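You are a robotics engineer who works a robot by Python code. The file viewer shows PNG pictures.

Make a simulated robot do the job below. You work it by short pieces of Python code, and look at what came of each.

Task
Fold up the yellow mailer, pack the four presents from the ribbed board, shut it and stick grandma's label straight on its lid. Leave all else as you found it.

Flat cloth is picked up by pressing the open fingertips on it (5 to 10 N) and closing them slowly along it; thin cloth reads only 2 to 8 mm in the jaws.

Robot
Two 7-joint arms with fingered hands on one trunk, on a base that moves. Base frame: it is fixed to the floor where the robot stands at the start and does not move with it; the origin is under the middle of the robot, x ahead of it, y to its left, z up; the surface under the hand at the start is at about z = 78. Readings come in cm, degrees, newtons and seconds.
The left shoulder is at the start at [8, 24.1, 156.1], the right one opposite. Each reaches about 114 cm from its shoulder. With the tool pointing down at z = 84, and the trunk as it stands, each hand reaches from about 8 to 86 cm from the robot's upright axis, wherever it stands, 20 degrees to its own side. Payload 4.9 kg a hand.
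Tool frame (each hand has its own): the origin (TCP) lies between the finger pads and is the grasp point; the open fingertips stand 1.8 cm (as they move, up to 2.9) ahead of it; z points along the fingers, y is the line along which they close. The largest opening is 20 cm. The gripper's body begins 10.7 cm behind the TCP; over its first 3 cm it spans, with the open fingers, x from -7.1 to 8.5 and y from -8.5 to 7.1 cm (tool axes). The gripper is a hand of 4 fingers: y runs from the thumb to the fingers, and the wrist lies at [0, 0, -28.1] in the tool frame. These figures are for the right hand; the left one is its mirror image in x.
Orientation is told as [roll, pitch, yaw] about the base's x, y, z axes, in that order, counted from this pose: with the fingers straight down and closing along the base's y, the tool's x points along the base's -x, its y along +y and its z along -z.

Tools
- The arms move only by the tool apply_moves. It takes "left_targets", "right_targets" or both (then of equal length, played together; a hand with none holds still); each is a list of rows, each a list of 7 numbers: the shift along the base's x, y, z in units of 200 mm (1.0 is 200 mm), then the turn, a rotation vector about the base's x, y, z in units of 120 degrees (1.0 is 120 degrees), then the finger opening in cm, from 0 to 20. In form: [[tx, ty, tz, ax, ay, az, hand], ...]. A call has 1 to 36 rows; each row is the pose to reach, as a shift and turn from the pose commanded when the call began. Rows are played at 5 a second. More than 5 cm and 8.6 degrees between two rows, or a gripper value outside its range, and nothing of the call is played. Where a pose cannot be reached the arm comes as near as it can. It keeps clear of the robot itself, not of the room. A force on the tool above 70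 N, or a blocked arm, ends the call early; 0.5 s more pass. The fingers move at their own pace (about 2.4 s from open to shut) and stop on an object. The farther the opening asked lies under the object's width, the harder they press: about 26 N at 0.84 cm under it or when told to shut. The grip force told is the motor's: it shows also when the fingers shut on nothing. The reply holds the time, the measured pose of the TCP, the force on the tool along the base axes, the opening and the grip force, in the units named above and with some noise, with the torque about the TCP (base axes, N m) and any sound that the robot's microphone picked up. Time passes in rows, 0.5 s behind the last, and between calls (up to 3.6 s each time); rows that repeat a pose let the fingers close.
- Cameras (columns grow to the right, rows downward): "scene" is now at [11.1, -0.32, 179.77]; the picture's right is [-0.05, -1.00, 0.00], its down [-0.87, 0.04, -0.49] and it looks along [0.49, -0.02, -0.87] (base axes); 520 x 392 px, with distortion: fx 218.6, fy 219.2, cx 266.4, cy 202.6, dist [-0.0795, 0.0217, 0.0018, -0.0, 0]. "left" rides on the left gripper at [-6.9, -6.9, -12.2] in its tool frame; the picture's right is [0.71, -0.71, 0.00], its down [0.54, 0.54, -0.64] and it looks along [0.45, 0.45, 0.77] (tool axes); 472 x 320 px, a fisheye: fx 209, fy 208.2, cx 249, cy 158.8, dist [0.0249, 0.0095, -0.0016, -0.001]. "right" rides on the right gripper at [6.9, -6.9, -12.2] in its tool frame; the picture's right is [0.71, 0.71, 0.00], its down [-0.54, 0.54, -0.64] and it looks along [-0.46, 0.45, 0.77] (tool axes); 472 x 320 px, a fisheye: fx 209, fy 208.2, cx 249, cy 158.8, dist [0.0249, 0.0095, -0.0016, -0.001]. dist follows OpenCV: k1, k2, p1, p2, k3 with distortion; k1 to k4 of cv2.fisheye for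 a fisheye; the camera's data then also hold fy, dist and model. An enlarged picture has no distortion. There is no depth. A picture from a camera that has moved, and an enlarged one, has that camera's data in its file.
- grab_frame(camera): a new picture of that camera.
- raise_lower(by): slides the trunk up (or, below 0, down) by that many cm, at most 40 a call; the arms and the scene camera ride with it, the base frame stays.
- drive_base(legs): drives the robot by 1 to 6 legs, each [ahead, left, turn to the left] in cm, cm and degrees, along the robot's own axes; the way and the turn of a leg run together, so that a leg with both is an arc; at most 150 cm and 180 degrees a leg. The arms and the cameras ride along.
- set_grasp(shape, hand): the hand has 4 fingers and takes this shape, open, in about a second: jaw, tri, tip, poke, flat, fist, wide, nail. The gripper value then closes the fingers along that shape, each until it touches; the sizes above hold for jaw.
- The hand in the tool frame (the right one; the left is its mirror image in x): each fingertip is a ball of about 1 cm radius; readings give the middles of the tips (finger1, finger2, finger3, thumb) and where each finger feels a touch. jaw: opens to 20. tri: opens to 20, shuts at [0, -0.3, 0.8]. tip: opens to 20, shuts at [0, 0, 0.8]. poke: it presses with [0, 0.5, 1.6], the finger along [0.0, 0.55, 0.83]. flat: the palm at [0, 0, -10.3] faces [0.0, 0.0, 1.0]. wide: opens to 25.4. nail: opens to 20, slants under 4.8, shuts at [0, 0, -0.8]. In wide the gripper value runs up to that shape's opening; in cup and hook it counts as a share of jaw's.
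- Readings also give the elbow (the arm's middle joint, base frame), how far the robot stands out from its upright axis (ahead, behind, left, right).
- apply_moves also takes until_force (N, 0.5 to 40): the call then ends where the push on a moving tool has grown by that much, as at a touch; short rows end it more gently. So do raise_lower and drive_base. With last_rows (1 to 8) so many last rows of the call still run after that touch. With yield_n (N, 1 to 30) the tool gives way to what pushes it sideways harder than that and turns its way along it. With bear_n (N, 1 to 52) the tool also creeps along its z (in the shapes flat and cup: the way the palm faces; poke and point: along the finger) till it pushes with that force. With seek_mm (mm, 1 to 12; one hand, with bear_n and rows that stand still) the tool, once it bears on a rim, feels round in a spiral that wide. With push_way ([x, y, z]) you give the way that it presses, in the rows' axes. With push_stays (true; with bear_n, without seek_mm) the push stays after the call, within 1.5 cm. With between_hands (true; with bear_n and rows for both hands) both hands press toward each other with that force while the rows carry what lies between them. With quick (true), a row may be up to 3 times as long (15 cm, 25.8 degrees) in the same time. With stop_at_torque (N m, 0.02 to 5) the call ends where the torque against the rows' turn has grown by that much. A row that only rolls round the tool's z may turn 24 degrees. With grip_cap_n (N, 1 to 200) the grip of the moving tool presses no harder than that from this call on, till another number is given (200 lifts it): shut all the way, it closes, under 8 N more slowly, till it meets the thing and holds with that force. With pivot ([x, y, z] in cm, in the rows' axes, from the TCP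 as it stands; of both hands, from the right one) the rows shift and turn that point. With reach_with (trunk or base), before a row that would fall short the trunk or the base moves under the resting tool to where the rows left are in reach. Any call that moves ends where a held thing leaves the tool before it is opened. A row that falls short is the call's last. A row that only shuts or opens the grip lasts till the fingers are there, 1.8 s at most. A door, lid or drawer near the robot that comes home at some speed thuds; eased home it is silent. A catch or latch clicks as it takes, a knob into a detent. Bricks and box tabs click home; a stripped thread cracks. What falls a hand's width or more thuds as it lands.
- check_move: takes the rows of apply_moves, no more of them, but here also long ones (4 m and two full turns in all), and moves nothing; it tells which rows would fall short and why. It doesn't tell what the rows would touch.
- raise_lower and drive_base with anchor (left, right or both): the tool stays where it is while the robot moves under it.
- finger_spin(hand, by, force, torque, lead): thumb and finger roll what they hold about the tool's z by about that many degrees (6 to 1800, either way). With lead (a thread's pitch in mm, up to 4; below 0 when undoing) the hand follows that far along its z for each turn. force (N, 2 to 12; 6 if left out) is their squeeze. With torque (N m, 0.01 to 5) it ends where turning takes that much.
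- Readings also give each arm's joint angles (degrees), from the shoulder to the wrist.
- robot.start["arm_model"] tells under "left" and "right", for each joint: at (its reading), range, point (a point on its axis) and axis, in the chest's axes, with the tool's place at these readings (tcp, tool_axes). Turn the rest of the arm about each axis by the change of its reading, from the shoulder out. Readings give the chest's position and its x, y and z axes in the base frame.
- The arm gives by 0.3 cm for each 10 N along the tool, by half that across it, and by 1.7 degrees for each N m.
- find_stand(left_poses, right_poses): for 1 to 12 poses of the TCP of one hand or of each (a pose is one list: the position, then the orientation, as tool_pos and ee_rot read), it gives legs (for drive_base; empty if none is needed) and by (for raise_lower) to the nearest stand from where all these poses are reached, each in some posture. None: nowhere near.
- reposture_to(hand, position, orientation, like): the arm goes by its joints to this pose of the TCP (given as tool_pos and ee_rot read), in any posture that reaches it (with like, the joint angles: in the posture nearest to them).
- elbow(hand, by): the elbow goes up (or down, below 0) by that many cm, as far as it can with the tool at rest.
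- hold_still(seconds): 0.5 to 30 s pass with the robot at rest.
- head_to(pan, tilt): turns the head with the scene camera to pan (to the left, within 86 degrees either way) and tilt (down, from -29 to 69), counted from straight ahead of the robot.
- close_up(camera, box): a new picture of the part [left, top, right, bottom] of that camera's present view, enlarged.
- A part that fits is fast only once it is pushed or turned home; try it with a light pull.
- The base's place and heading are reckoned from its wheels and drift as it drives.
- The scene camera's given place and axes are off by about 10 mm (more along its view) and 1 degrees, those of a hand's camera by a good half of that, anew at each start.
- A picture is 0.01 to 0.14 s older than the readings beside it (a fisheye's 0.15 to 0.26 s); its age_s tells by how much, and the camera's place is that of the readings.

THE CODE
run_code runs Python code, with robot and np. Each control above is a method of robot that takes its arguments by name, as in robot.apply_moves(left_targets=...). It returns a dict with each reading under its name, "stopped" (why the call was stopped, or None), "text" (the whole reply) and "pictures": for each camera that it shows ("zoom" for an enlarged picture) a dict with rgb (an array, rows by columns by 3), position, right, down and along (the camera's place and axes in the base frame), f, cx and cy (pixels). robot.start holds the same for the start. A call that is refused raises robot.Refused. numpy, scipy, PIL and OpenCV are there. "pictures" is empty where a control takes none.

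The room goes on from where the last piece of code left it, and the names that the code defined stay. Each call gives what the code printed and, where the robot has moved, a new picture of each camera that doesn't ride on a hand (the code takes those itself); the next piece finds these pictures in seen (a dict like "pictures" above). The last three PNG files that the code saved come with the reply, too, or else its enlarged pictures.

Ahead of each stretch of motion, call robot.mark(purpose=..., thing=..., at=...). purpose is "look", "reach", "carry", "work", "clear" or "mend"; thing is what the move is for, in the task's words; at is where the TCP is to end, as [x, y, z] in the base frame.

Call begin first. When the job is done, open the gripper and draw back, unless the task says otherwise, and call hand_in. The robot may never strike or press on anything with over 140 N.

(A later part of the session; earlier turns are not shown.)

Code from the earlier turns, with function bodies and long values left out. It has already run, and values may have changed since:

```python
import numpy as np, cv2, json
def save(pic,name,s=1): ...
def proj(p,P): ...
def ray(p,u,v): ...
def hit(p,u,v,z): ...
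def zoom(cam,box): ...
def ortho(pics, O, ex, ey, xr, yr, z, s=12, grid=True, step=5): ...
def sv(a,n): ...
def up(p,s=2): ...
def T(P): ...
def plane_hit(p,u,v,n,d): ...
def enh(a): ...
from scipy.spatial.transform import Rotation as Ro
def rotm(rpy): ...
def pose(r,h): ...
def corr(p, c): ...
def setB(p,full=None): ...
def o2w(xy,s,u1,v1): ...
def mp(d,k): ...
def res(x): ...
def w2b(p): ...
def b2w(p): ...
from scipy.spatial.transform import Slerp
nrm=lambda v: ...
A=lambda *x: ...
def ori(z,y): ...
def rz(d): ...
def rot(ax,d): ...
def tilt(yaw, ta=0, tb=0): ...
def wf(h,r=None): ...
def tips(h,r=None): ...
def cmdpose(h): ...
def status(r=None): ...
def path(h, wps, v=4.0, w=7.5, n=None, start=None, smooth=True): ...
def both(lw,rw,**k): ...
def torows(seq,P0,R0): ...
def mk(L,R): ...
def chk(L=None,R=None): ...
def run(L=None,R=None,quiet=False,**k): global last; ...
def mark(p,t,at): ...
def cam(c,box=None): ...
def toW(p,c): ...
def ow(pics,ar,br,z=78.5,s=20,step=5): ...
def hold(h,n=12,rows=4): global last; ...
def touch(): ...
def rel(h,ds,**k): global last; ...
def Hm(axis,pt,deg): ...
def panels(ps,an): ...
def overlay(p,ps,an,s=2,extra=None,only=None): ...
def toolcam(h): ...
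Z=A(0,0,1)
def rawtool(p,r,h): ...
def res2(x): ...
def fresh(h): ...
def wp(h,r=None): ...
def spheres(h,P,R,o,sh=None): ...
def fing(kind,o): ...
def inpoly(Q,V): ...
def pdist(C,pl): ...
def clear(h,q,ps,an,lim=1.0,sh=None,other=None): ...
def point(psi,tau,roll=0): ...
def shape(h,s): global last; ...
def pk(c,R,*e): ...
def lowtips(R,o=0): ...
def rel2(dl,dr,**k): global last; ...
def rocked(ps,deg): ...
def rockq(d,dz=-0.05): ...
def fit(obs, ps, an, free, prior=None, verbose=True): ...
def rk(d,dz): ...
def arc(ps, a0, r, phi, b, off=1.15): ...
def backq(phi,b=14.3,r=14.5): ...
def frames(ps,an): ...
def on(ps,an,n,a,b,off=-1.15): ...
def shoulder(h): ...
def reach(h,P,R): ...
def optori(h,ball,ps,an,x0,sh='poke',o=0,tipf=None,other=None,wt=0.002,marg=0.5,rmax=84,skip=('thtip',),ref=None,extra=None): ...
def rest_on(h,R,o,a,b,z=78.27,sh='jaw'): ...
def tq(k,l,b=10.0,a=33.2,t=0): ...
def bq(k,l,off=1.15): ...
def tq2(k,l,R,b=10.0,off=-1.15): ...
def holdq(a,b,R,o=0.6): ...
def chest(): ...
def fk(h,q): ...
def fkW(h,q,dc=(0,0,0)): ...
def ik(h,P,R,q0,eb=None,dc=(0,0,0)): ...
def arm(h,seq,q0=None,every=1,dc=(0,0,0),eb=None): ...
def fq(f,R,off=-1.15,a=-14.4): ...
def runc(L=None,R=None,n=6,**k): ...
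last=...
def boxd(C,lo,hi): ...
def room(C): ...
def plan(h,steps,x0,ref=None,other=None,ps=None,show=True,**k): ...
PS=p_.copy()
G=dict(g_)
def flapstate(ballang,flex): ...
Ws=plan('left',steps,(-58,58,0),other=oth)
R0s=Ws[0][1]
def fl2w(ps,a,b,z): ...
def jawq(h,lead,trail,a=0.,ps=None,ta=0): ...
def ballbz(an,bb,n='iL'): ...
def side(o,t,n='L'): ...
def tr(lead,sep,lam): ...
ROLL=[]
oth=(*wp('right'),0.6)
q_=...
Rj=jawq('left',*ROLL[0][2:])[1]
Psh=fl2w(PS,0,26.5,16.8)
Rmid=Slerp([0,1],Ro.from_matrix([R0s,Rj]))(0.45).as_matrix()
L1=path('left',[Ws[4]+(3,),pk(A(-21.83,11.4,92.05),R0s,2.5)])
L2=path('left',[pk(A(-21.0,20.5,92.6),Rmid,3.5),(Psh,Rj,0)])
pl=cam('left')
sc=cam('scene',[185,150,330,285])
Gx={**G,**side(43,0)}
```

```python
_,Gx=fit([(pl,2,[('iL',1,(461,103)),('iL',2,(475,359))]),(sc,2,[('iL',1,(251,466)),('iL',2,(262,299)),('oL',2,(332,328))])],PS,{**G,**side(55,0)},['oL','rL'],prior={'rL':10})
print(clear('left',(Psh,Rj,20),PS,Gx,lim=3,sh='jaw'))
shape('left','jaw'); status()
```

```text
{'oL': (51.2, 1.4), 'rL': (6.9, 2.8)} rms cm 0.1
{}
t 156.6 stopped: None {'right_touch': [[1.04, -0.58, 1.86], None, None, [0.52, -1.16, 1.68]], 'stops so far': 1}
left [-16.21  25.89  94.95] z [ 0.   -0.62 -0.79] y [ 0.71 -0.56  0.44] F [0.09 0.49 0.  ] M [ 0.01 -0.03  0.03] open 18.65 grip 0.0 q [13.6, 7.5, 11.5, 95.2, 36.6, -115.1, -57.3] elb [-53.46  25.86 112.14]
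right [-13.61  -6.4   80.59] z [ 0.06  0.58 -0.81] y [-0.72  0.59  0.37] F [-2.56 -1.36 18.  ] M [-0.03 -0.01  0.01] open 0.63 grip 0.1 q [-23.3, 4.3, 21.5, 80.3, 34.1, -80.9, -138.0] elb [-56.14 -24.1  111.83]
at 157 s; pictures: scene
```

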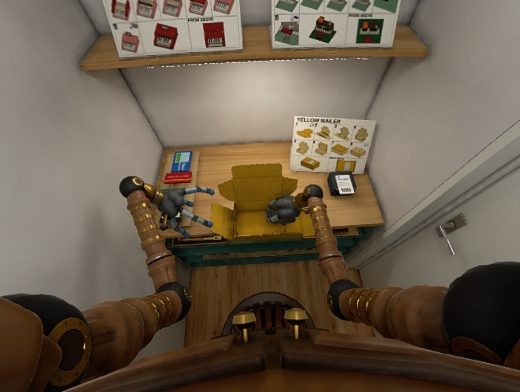

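```python
def jq(h,ld,sep,lam,*e): return jawq(h,ld,tr(ld,sep,lam))+e
W1=[jq('left',A(24.6,15.8),11.3,37),jq('left',A(23.8,12.4),8.7,36),jq('left',A(22.0,11.7),8.5,36,2.5)]
W2=[jawq('left',ld,tl)+(3,) for o_,t_,ld,tl in ROLL[1:6]]
La=path('left',W1)
for q in La: print(np.round(q[0],1),round(q[2],1),clear('left',q,PS,Gx,lim=.7,other=oth),round(float((room(spheres('left',*q)[0])-spheres('left',*q)[1]).min()),1))
L=path('left',W1+W2); print(len(L)); print(chk(L)['text'])
```

```text
[-16.   27.6  93.9] 18.1 {} 6.4
[-15.9  28.6  92.8] 16.2 {} 5.5
[-15.9  29.   91.6] 14.4 {} 4.9
[-15.9  28.6  90.2] 12.5 {} 4.8
[-15.9  27.4  88.9] 10.6 {} 5.0
[-15.9  25.4  88.1] 10.0 {'iL:f1d': -0.3, 'iL:f1tip': -0.1, 'iL:f2d': -0.3, 'iL:f2tip': -0.1} 5.7
12
every row is in reach
left fingertips at the last pose, as now bent (base frame): [[50.5, 13.3, 91.8], [64.2, 6.4, 91.7], [69.8, 17.6, 82.6], [55.9, 24.5, 82.6]]
at 157 s; pictures: scene
```

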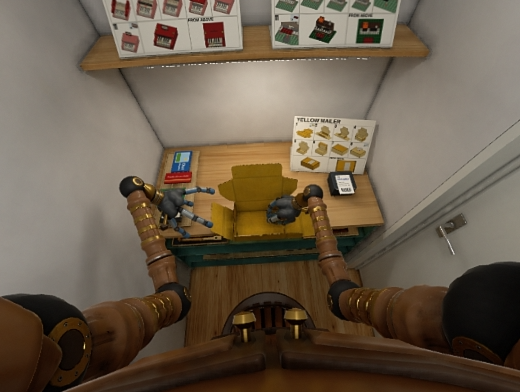

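```python
mark('work','roll mailer left inner panel',jawq('left',*ROLL[-1][2:])[0])
L=path('left',W1+W2,n=16)
run(L); touch()
pl=cam('left'); sc=cam('scene',[185,150,330,285])
Gx={**G,**side(90,70)}
sv(overlay(pl,PS,Gx,2),'a.png'); sv(overlay(sc,PS,Gx,2),'b.png'); print(tips('left')-PS[:3])
```

```text
t 160.5 stopped: None {'left_touch': [[-5.68, -0.53, 1.91], [0.53, 5.77, 1.9], None, None], 'right_touch': [[1.06, -0.48, 1.88], None, None, [0.46, -1.2, 1.82]], "left joints allow a turn about the tool's z of": [120.0, -220.0], 'stops so far': 1}
left [-15.73  10.54  87.89] z [-0.  -0.6 -0.8] y [ 0.7  -0.57  0.42] F [1.45 1.6  2.9 ] M [-0.14 -0.08  0.06] open 9.69 grip 0.1 q [2.9, 2.5, 2.8, 91.8, 36.6, -97.0, -47.2] elb [-56.94  22.98 111.55]
right [-13.59  -6.49  80.6 ] z [ 0.06  0.58 -0.81] y [-0.72  0.59  0.37] F [-1.5  -2.85 18.3 ] M [-0.03 -0.01  0.  ] open 0.49 grip 0.1 q [-23.3, 4.3, 21.5, 80.2, 34.1, -80.8, -138.0] elb [-56.14 -24.1  111.83]
[('left_touch', [[-5.68, -0.53, 1.91], [0.53, 5.77, 1.9], None, None]), ('right_touch', [[1.06, -0.48, 1.88], None, None, [0.46, -1.2, 1.82]])]
[[-3.86  7.21 11.53]
 [ 4.36  7.04 11.52]
 [ 4.19 13.61  6.59]
 [-3.85 13.7   6.58]]
at 161 s; pictures: scene, a.png, b.png
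```

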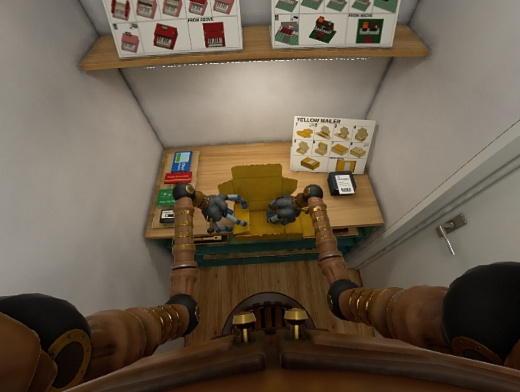

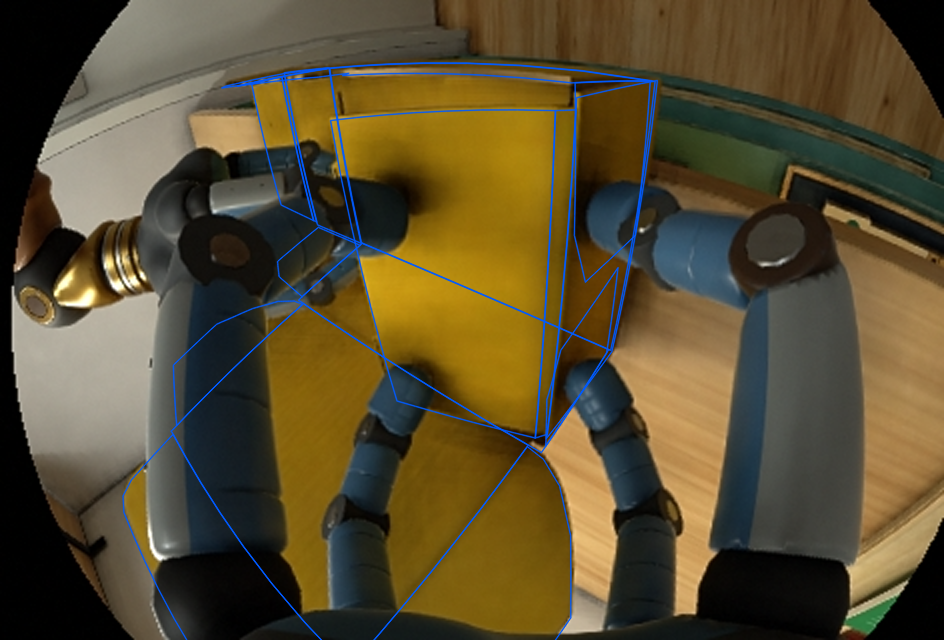

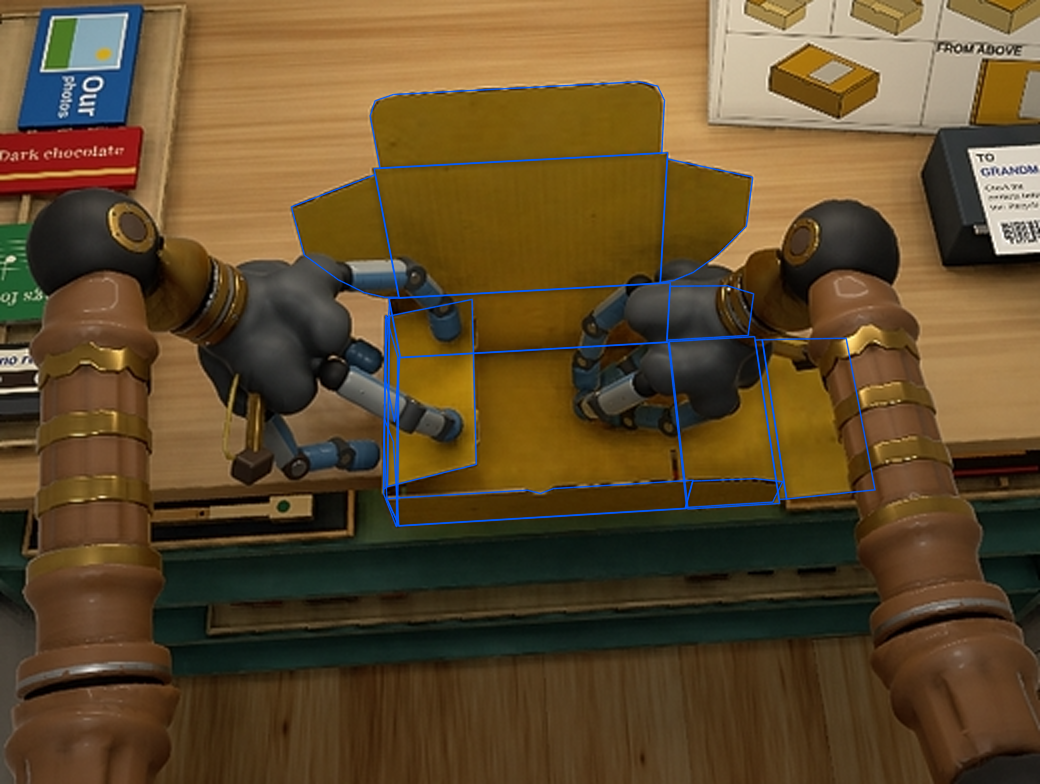

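```python
W3=[jawq('left',ld,tl)+(1.5,) for o_,t_,ld,tl in ROLL[6:9]]
L=path('left',W3,w=6); print(len(L))
run(L); touch()
pl=cam('left'); sc=cam('scene',[185,150,330,285])
Gx={**G,**side(90,145)}
sv(overlay(pl,PS,Gx,2),'a.png'); sv(overlay(sc,PS,Gx,2),'b.png'); print(tips('left')-PS[:3])
```

```text
7
t 162.5 stopped: None {'left_touch': [[-5.02, -0.64, 1.54], [0.51, 4.63, 1.52], [3.9, 0.22, 0.68], [-0.52, -4.17, 0.72]], 'right_touch': [[1.1, -0.57, 1.75], None, None, [0.54, -1.29, 1.77]], "left joints allow a turn about the tool's z of": [140.0, -200.0], 'stops so far': 1}
left [-15.56   9.45  86.09] z [ 0.   -0.06 -1.  ] y [ 0.7  -0.71  0.04] F [ -3.5  -10.84  58.3 ] M [-2.14  0.49 -0.05] open 8.29 grip 13.0 q [-6.7, 4.3, -7.2, 94.4, 3.7, -97.8, -30.8] elb [-55.57  21.42 111.91]
right [-13.66  -6.46  80.62] z [ 0.07  0.58 -0.81] y [-0.72  0.59  0.36] F [ 1.68  2.49 17.  ] M [ 0.03 -0.09  0.02] open 0.57 grip 0.1 q [-23.3, 4.6, 21.5, 79.5, 34.2, -80.3, -138.4] elb [-55.99 -23.74 111.61]
[('left_touch', [[-5.02, -0.64, 1.54], [0.51, 4.63, 1.52], [3.9, 0.22, 0.68], [-0.52, -4.17, 0.72]]), ('right_touch', [[1.1, -0.57, 1.75], None, None, [0.54, -1.29, 1.77]])]
[[-3.43  6.28  7.34]
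 [ 3.67  6.34  7.47]
 [ 3.27 13.24  6.82]
 [-2.9  13.18  6.81]]
at 162 s; pictures: scene, a.png, b.png
```

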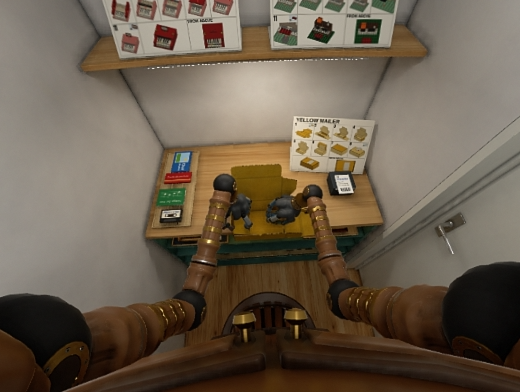

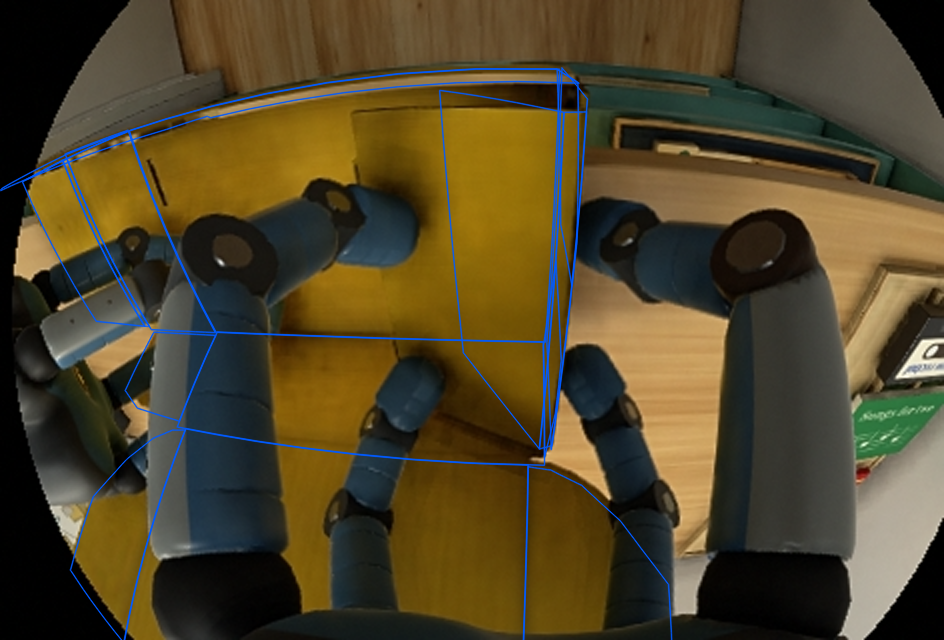

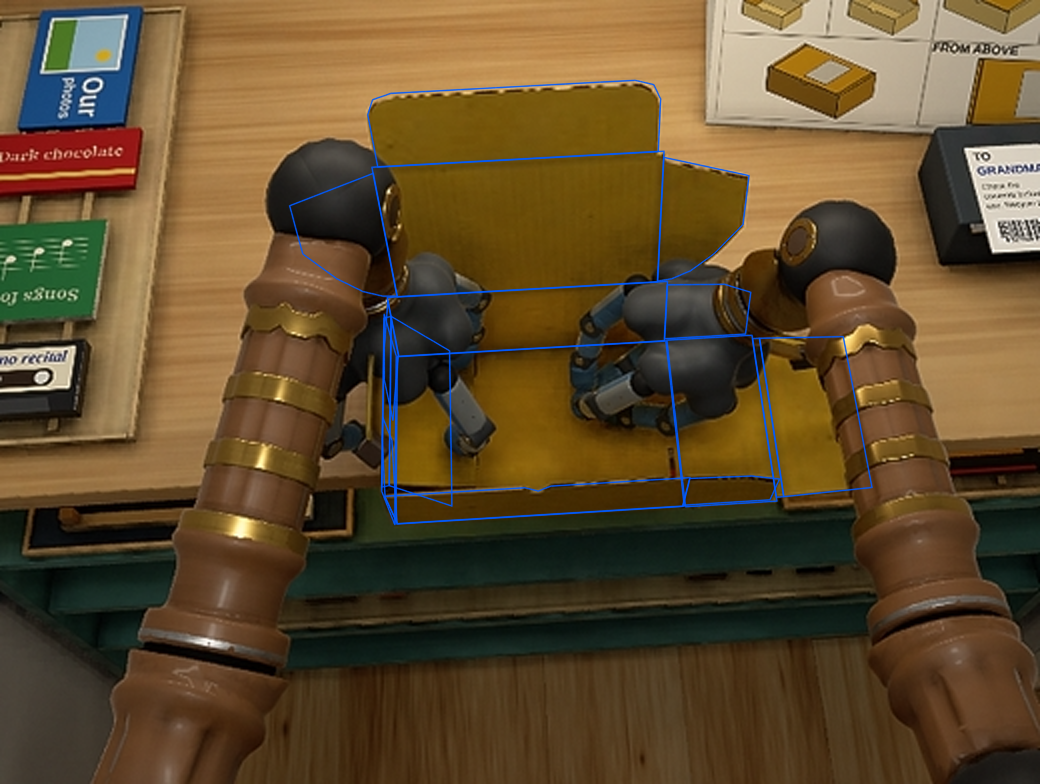

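```python
pr0=cam('right')
mark('mend','mailer left inner panel',jawq('left',*ROLL[6][2:])[0])
q=jawq('left',ballbz(side(90,100),26.7),A(13.6,6.6))
run(path('left',[q+(1.2,)])); touch(); print(tips('left')-PS[:3])
pr=cam('right'); pl=cam('left')
Gx={**G,**side(90,100)}
sv(up(pr0,2),'a.png'); sv(overlay(pr,PS,Gx,2),'b.png'); sv(overlay(pl,PS,Gx,2),'c.png')
```

```text
t 163.4 stopped: None {'left_touch': [None, [0.37, 4.79, 1.52], None, None], 'right_touch': [None, None, None, [0.29, -0.8, 1.19]], "left joints allow a turn about the tool's z of": [140.0, -200.0], 'stops so far': 1}
left [-16.22  10.16  86.03] z [-0.01 -0.17 -0.98] y [ 0.71 -0.7   0.12] F [-0.54 -0.49  3.8 ] M [-0.1  -0.17  0.01] open 8.64 grip 0.1 q [-4.5, 2.5, -4.9, 96.5, 10.2, -97.6, -34.1] elb [-57.03  21.88 111.76]
right [-13.53  -6.54  80.4 ] z [ 0.06  0.58 -0.81] y [-0.72  0.59  0.36] F [ 1.56 -0.68  9.6 ] M [-0.05 -0.09  0.02] open 0.89 grip 8.5 q [-23.3, 4.4, 21.5, 80.1, 34.0, -80.6, -138.1] elb [-55.94 -23.89 111.57]
[('left_touch', [None, [0.37, 4.79, 1.52], None, None]), ('right_touch', [None, None, None, [0.29, -0.8, 1.19]])]
[[-4.01  6.89  8.06]
 [ 3.2   6.84  8.01]
 [ 2.82 13.77  6.81]
 [-3.63 13.8   6.65]]
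at 164 s; pictures: scene, a.png, b.png, c.png
```

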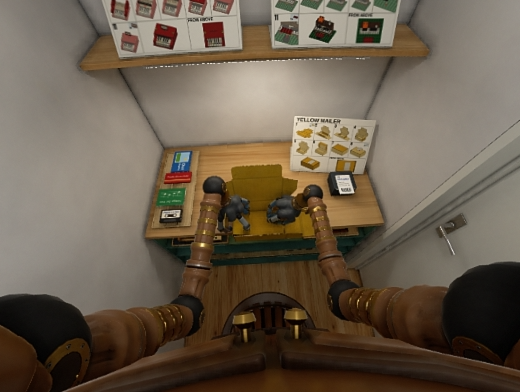

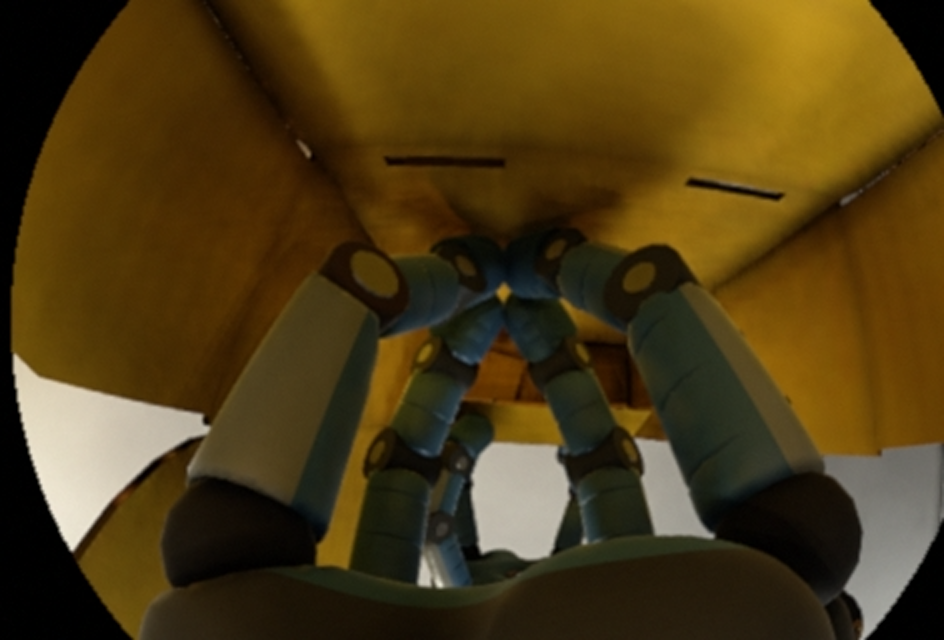

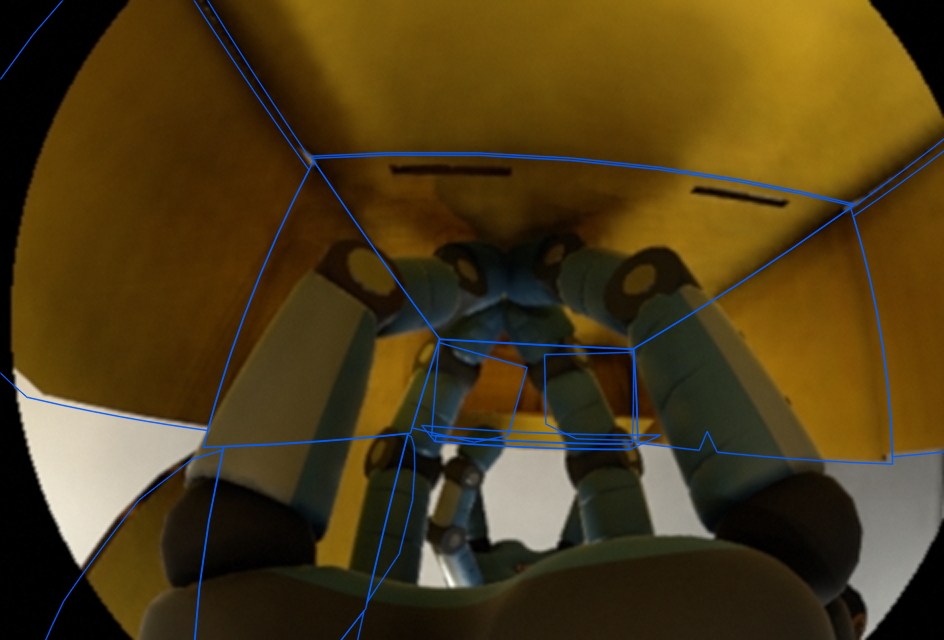

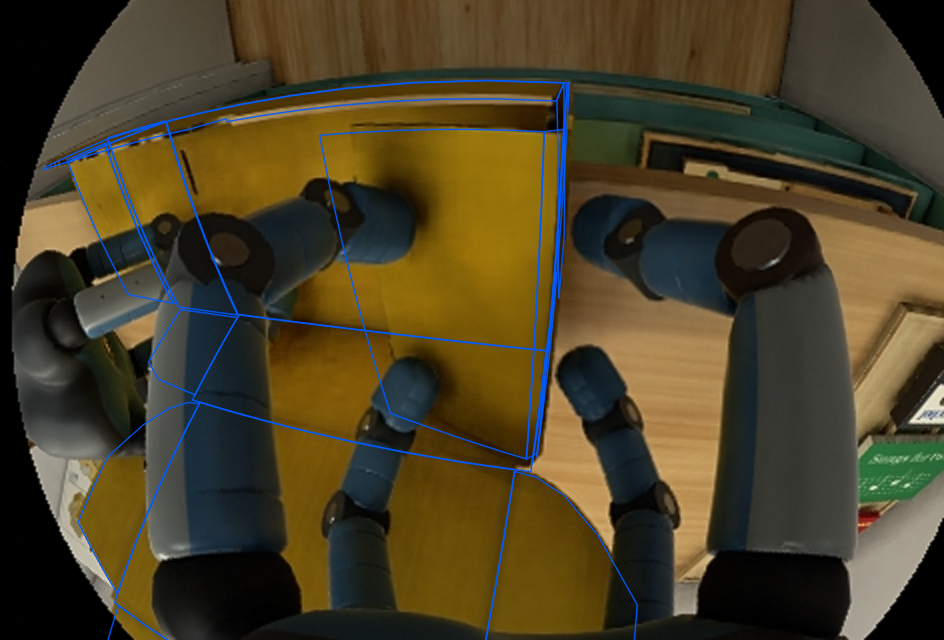

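```python
zr=cam('right',[205,160,335,235]); zl=cam('left',[170,150,300,250])
def gam(a,g=0.55): return (255*(np.asarray(a,np.float32)/255)**g).astype(np.uint8)
sv(enh(gam(up(zr,2))),'a.png'); sv(overlay({**zr,'rgb':gam(zr['rgb'])},PS,{**G,**side(90,110)},2,only=['ekL','efL','iL','oL']),'b.png'); sv(enh(gam(up(zl,2))),'c.png')
```

```text
at 164 s; pictures: a.png, b.png, c.png
```

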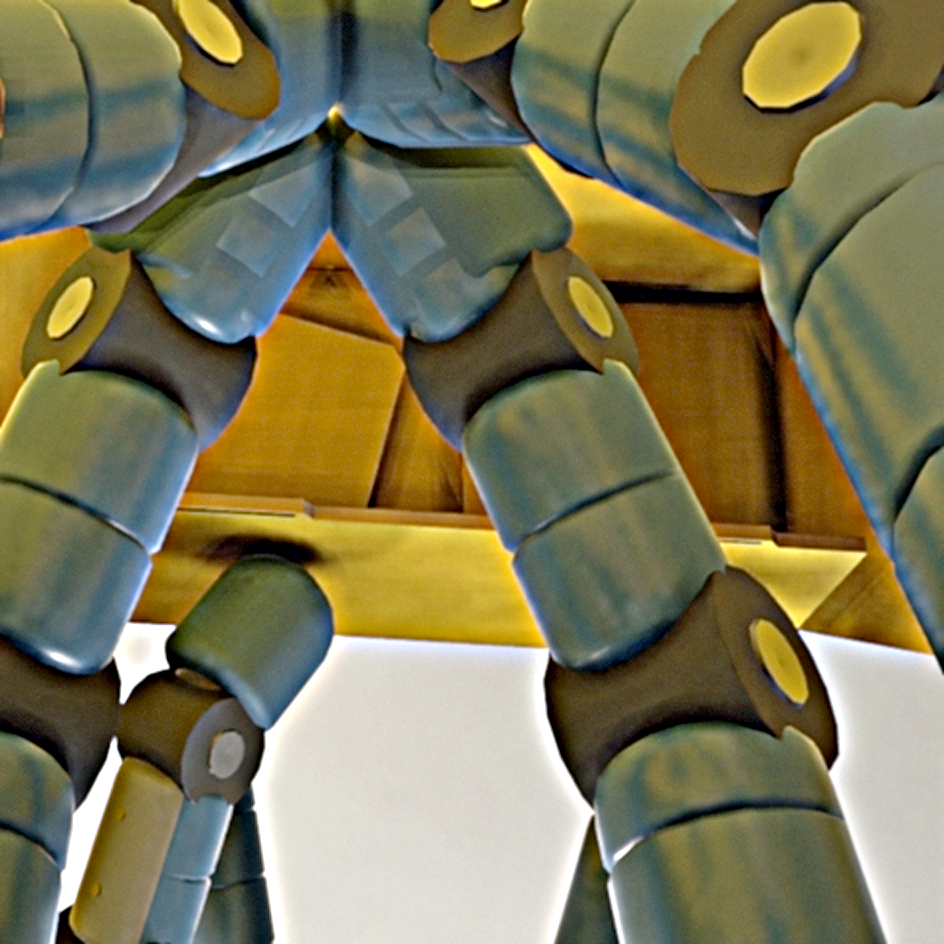

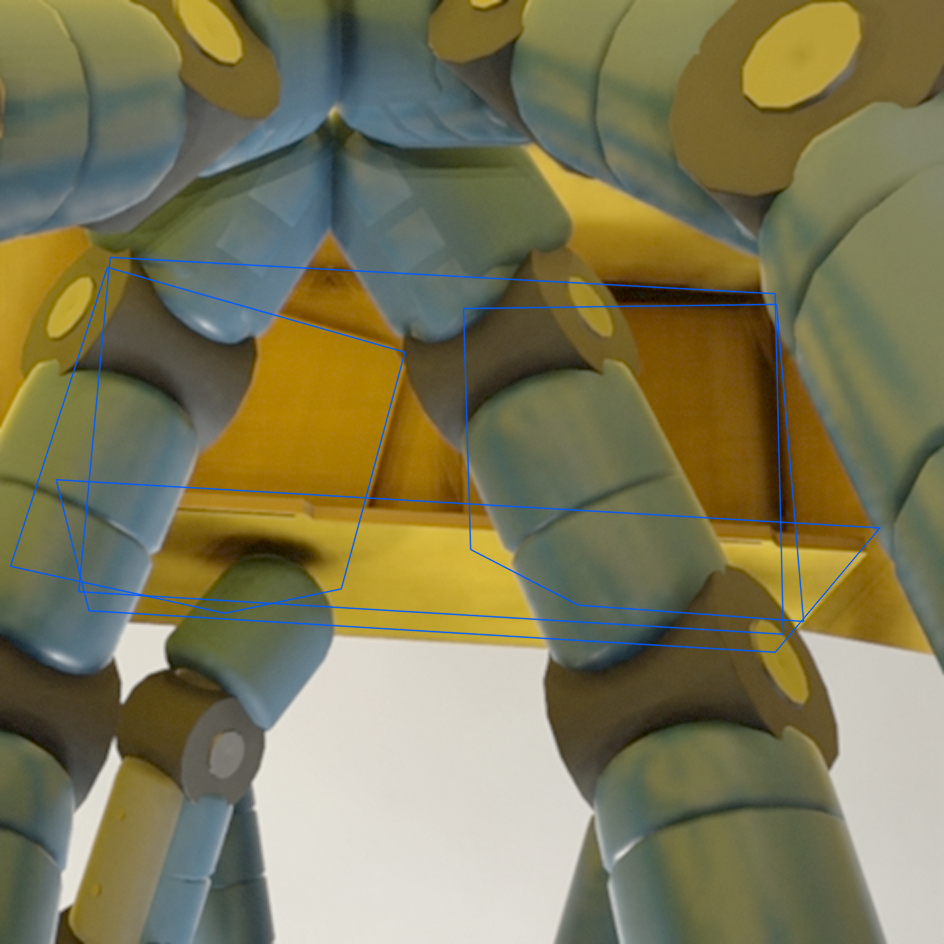

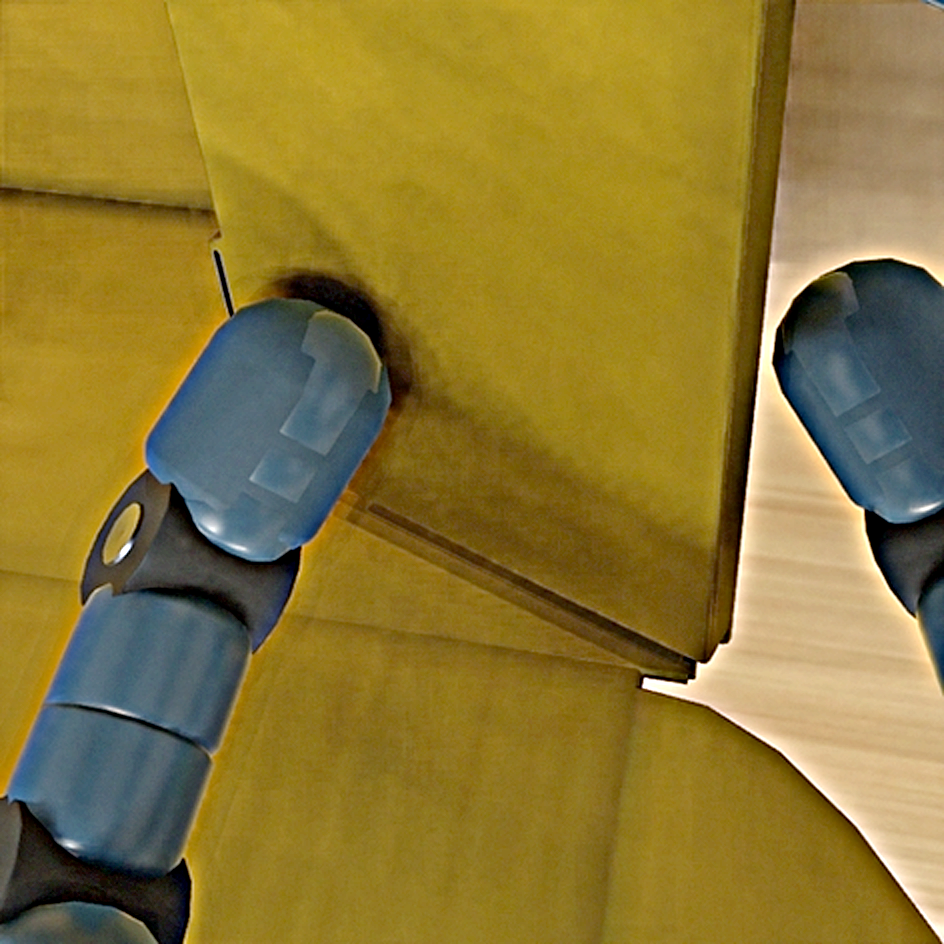

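```python
im=np.asarray(pr0['rgb'])[150:240,200:340]; sv(enh(gam(cv2.resize(im.astype(np.uint8),None,fx=7,fy=7,interpolation=cv2.INTER_CUBIC))),'d.png')
sc=cam('scene',[205,185,265,250]); sv(enh(gam(up(sc,2),.7)),'e.png')
```

```text
at 164 s; pictures: d.png, e.png
```

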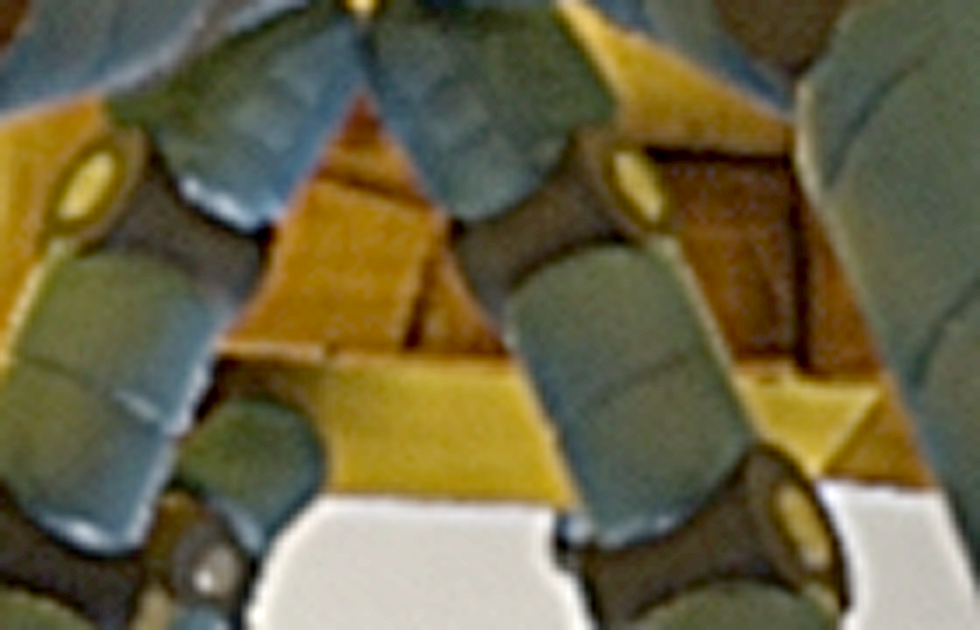

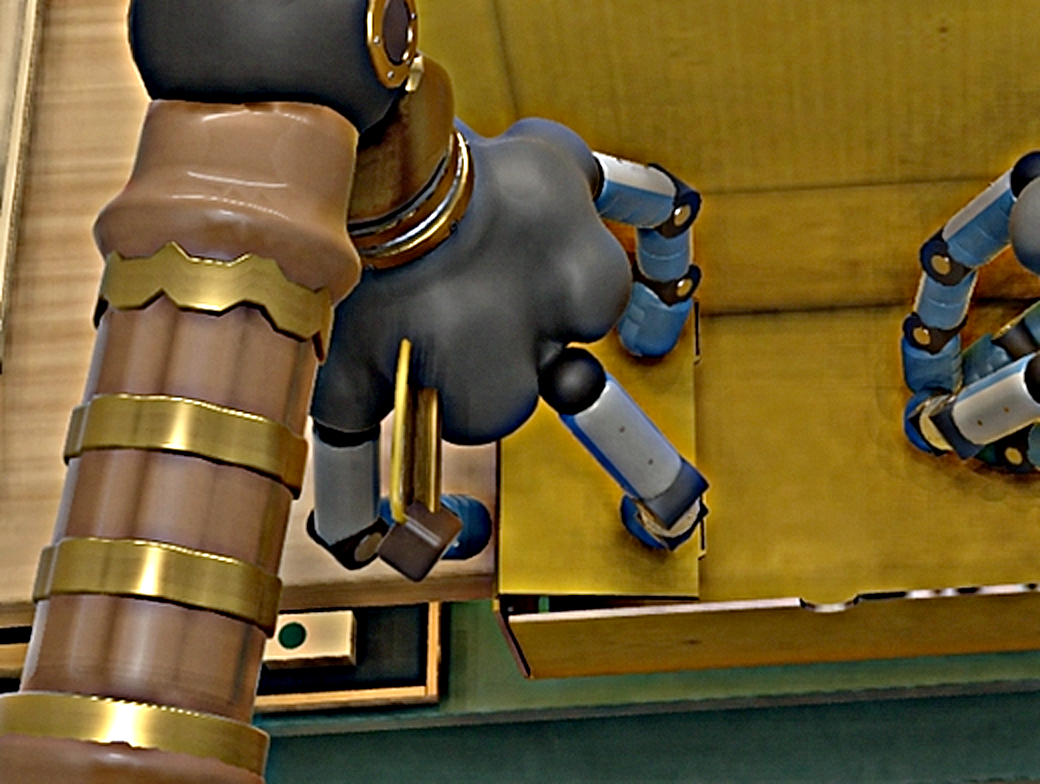

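```python
Gx={**G,'oL':90,'rL':20,'iL':90}
sc=cam('scene',[205,155,305,250]); pr=cam('right')
sv(overlay(sc,PS,Gx,2),'a.png'); sv(enh(up(sc,2)),'b.png'); sv(enh(gam(up(pr,2),.75)),'c.png')
```

```text
at 164 s; pictures: a.png, b.png, c.png
```

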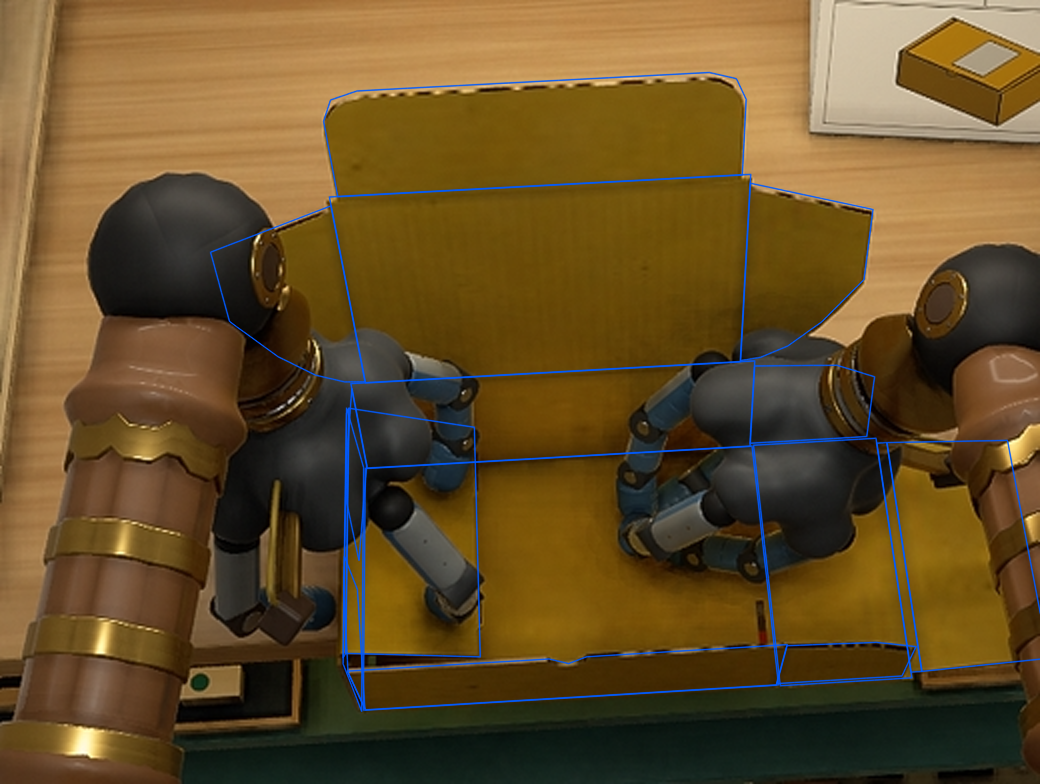

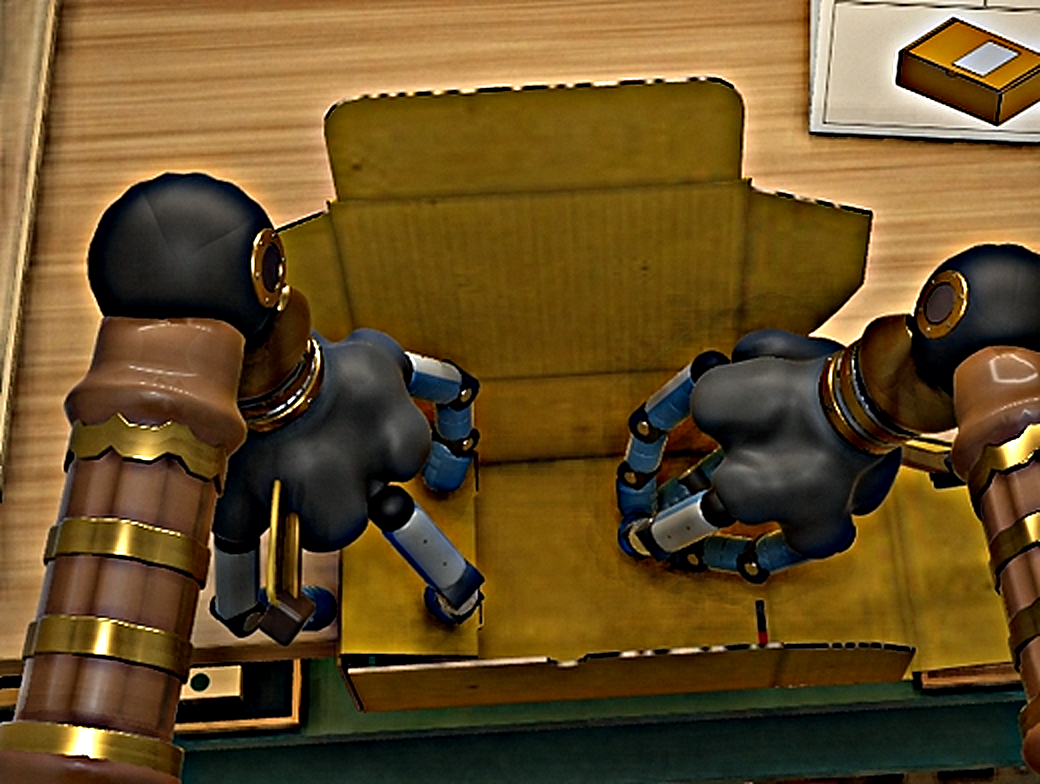

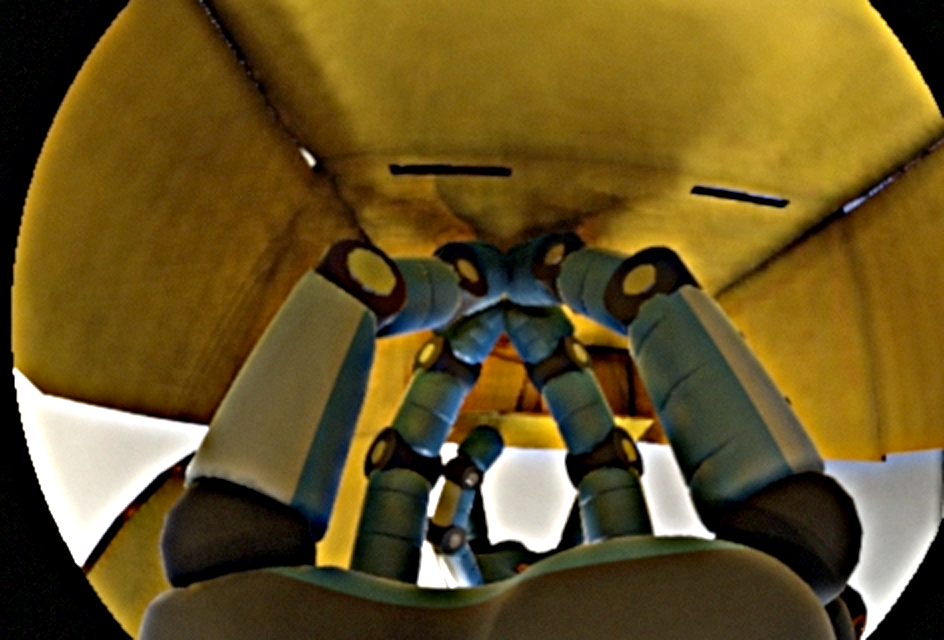

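```python
G['k']=78.2; Gx={**G,'oL':90,'rL':20,'iL':90}
def wallq(k,x,b,z,tau,dl,o,ps=None):
    ps=PS if ps is None else ps; M=frames(ps,{'k':k})['k']; t,d=np.radians([tau,dl])
    zt=A(-np.cos(t)*np.cos(d),np.sin(t)*np.cos(d),-np.sin(d)); c_=nrm(Z-zt*(Z@zt)); u=np.cross(zt,c_)   # c=(x-y)/r2 , u=(x+y)/r2
    Rf=np.stack([(c_+u)/2**.5,(u-c_)/2**.5,zt],1); R=M[:3,:3]@Rf
    return ((M@A(x,b,z,1))[:3]-0.85*R[:,2],R,o)
k_=G['k']
Rg=wallq(k_,13.3,-10.8,0,68,5,4)
Pn,Rn=wp('right')
q2=wallq(k_,14.5,-22.0,5.0,62,20,5)
Rm_=Slerp([0,1],Ro.from_matrix([Rn,q2[1]]))
Wr=[(Pn+A(-0.8,-3.5,3.5),Rm_(0.15).as_matrix(),0.6),(fl2w(PS,1.5,-17,7.5),Rm_(0.7).as_matrix(),2),q2,wallq(k_,14.0,-21.6,1.2,66,16,6.5),wallq(k_,13.6,-16.5,0.2,68,11,5.5,)+(3,),Rg+(2.5,)]
Ra=path('right',Wr)
othL=(*wp('left'),8.6)
for q in Ra:
    C,r_,_=spheres('right',*q); print(np.round(q[0],1),round(q[2],1),clear('right',q,PS,Gx,lim=.8,other=othL),round(float((room(C)-r_).min()),1),round(reach('right',q[0],q[1]),1))
qq=arm('right',Ra,every=3)
Ru=path('right',[wallq(k_,13.3,-10.8,0,68,5,0),wallq(89.5,13.3,-10.8,0,68,5,0)],start=Ra[-1])
print(chk(None,Ra+Ru)['text'])
for o_,t_,ld,tl in ROLL[6:]:
    print(t_,{k:v for k,v in clear('left',jawq('left',ld,tl,a=-0.5),PS,{**G,'k':90,**side(o_,t_)},lim=2.5,other=Ru[-1]).items() if k[:2] not in('oL','iL','ef','ek','rL')})
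```

```text
[-13.8  -8.1  82.1] 0.6 {} 17.5 70.7
[-14.1  -9.6  83.7] 0.6 {} 17.3 70.0
[-14.2 -10.8  84.2] 0.7 {} 16.1 70.1
[-14.3 -11.9  84.5] 0.9 {} 15.3 70.4
[-14.4 -12.8  84.9] 1.1 {} 14.7 70.7
[-14.4 -13.7  85.1] 1.2 {} 14.4 71.0
[-14.5 -14.5  85.3] 1.4 {} 14.2 71.4
[-14.5 -15.3  85.5] 1.6 {} 12.9 71.6
[-14.5 -16.2  85.6] 1.8 {} 11.8 71.9
[-14.6 -17.2  85.7] 1.9 {} 10.9 72.2
[-14.5 -18.4  85.8] 2.4 {} 10.1 72.5
[-14.2 -20.   85.9] 3.1 {} 9.2 72.9
[-13.6 -21.7  86. ] 3.8 {} 8.6 73.5
[-12.8 -22.9  86. ] 4.4 {} 8.1 74.2
[-11.5 -23.3  86. ] 5.2 {} 7.3 75.2
[ -8.1 -22.8  84.7] 6.4 {} 3.1 80.6
[ -7.4 -20.   84.3] 5.9 {} 3.3 82.0
[ -7.1 -17.   84. ] 5.3 {} 5.0 82.8
[ -7.  -14.5  83.9] 4.6 {} 4.6 83.5
[ -7.  -12.2  83.8] 4.0 {} 4.0 84.2
   right 0 [  24    5  -27   81   40  -82 -130] [-56 -27 112] 
   right 3 [  19    5  -14   82   44  -89 -115] [-56 -27 112] 
   right 6 [  10    5    2   80   48  -92 -100] [-56 -27 112] 
   right 9 [  3   5  15  78  52 -94 -84] [-56 -27 112] 
   right 12 [ -5   7  32  74  52 -96 -70] [-55 -27 112] 
   right 15 [  -5   22   49   53   39 -100  -69] [-44 -27 116] 
   right 18 [ -3  26  40  40  41 -97 -69] [-41 -27 117] 
   right 19 [ -3  28  37  36  41 -95 -69] [-40 -27 118] 
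every row is in reach
right fingertips at the last pose, as now bent (base frame): [[56.9, -6.5, 84.1], [58.3, -7.3, 84.1], [57.9, -7.7, 82.7], [56.6, -7.0, 82.7]]
95 {'l:f2p': 1.1, 'l:f2m': 0.8, 'l:body': 1.4, 't:body': 1.5, 'wL:body': 0.9, 'wL:f3p': 1.1, 'wL:f3m': 1.1}
120 {'f:f1m': 2.5, 'l:f2p': 1.3, 'l:f2m': 1.0, 'l:body': 1.4, 't:body': 1.9, 'wL:body': 1.1, 'wL:f3p': 1.0, 'wL:f3m': 0.9}
145 {'f:f1m': 2.1, 'k:f2m': 2.4, 'l:f2p': 1.8, 'l:f2m': 1.6, 'l:body': 1.4, 'wL:f3p': 1.5, 'wL:f3m': 1.3, 'wL:body': 1.2}
165 {'f:f1m': 2.0, 'k:f2m': 2.4, 'l:f2p': 2.4, 'l:f2m': 2.2, 'l:body': 1.4, 'wL:f3p': 2.0, 'wL:f3m': 2.0, 'wL:body': 1.2}
180 {'floor:f1tip': 2.5, 'floor:f2tip': 2.5, 'f:f1m': 2.3, 'l:body': 1.5, 'wL:f3p': 2.4, 'wL:f3m': 2.4, 'wL:body': 1.3}
at 164 s; pictures: scene
```

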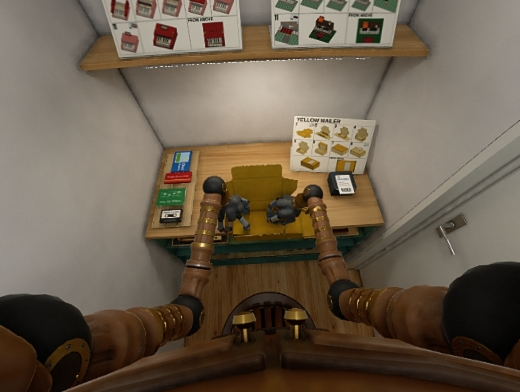

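```python
print([round(float((boxd(spheres('right',*q)[0],(-6,-53,70),(13,-41,88))-spheres('right',*q)[1]).min()),1) for q in Ra[10:]])
mark('mend','mailer back wall',Rg[0])
ok=runc(None,Ra[:16],n=16); touch()
pr=cam('right'); sc=cam('scene',[195,155,315,255])
sv(overlay(pr,PS,Gx,2),'a.png'); sv(overlay(sc,PS,Gx,2),'b.png')
```

```text
[8.8, 7.3, 6.0, 5.1, 4.1, 1.0, 2.9, 2.9, 2.8, 2.7]
t 168.0 stopped: None {'left_touch': [None, [0.42, 4.78, 1.59], None, None], "right joints allow a turn about the tool's z of": [270.0, -100.0], 'stops so far': 1}
left [-16.31  10.08  85.95] z [-0.01 -0.16 -0.99] y [ 0.71 -0.7   0.11] F [ 0.66 -0.9   2.5 ] M [-0.09 -0.08  0.01] open 8.83 grip 0.1 q [-4.6, 2.4, -5.0, 96.6, 9.7, -97.7, -33.9] elb [-57.11  21.91 111.79]
right [ -8.2  -22.8   84.32] z [ 0.19  0.88 -0.43] y [0.81 0.11 0.57] F [ 0.22 -0.23 -0.2 ] M [ 0.01  0.   -0.03] open 6.51 grip 0.1 q [-0.1, 19.1, 38.5, 54.0, 46.0, -98.5, -67.1] elb [-45.53 -28.28 115.05]
[('left_touch', [None, [0.42, 4.78, 1.59], None, None])]
at 168 s; pictures: scene, a.png, b.png
```

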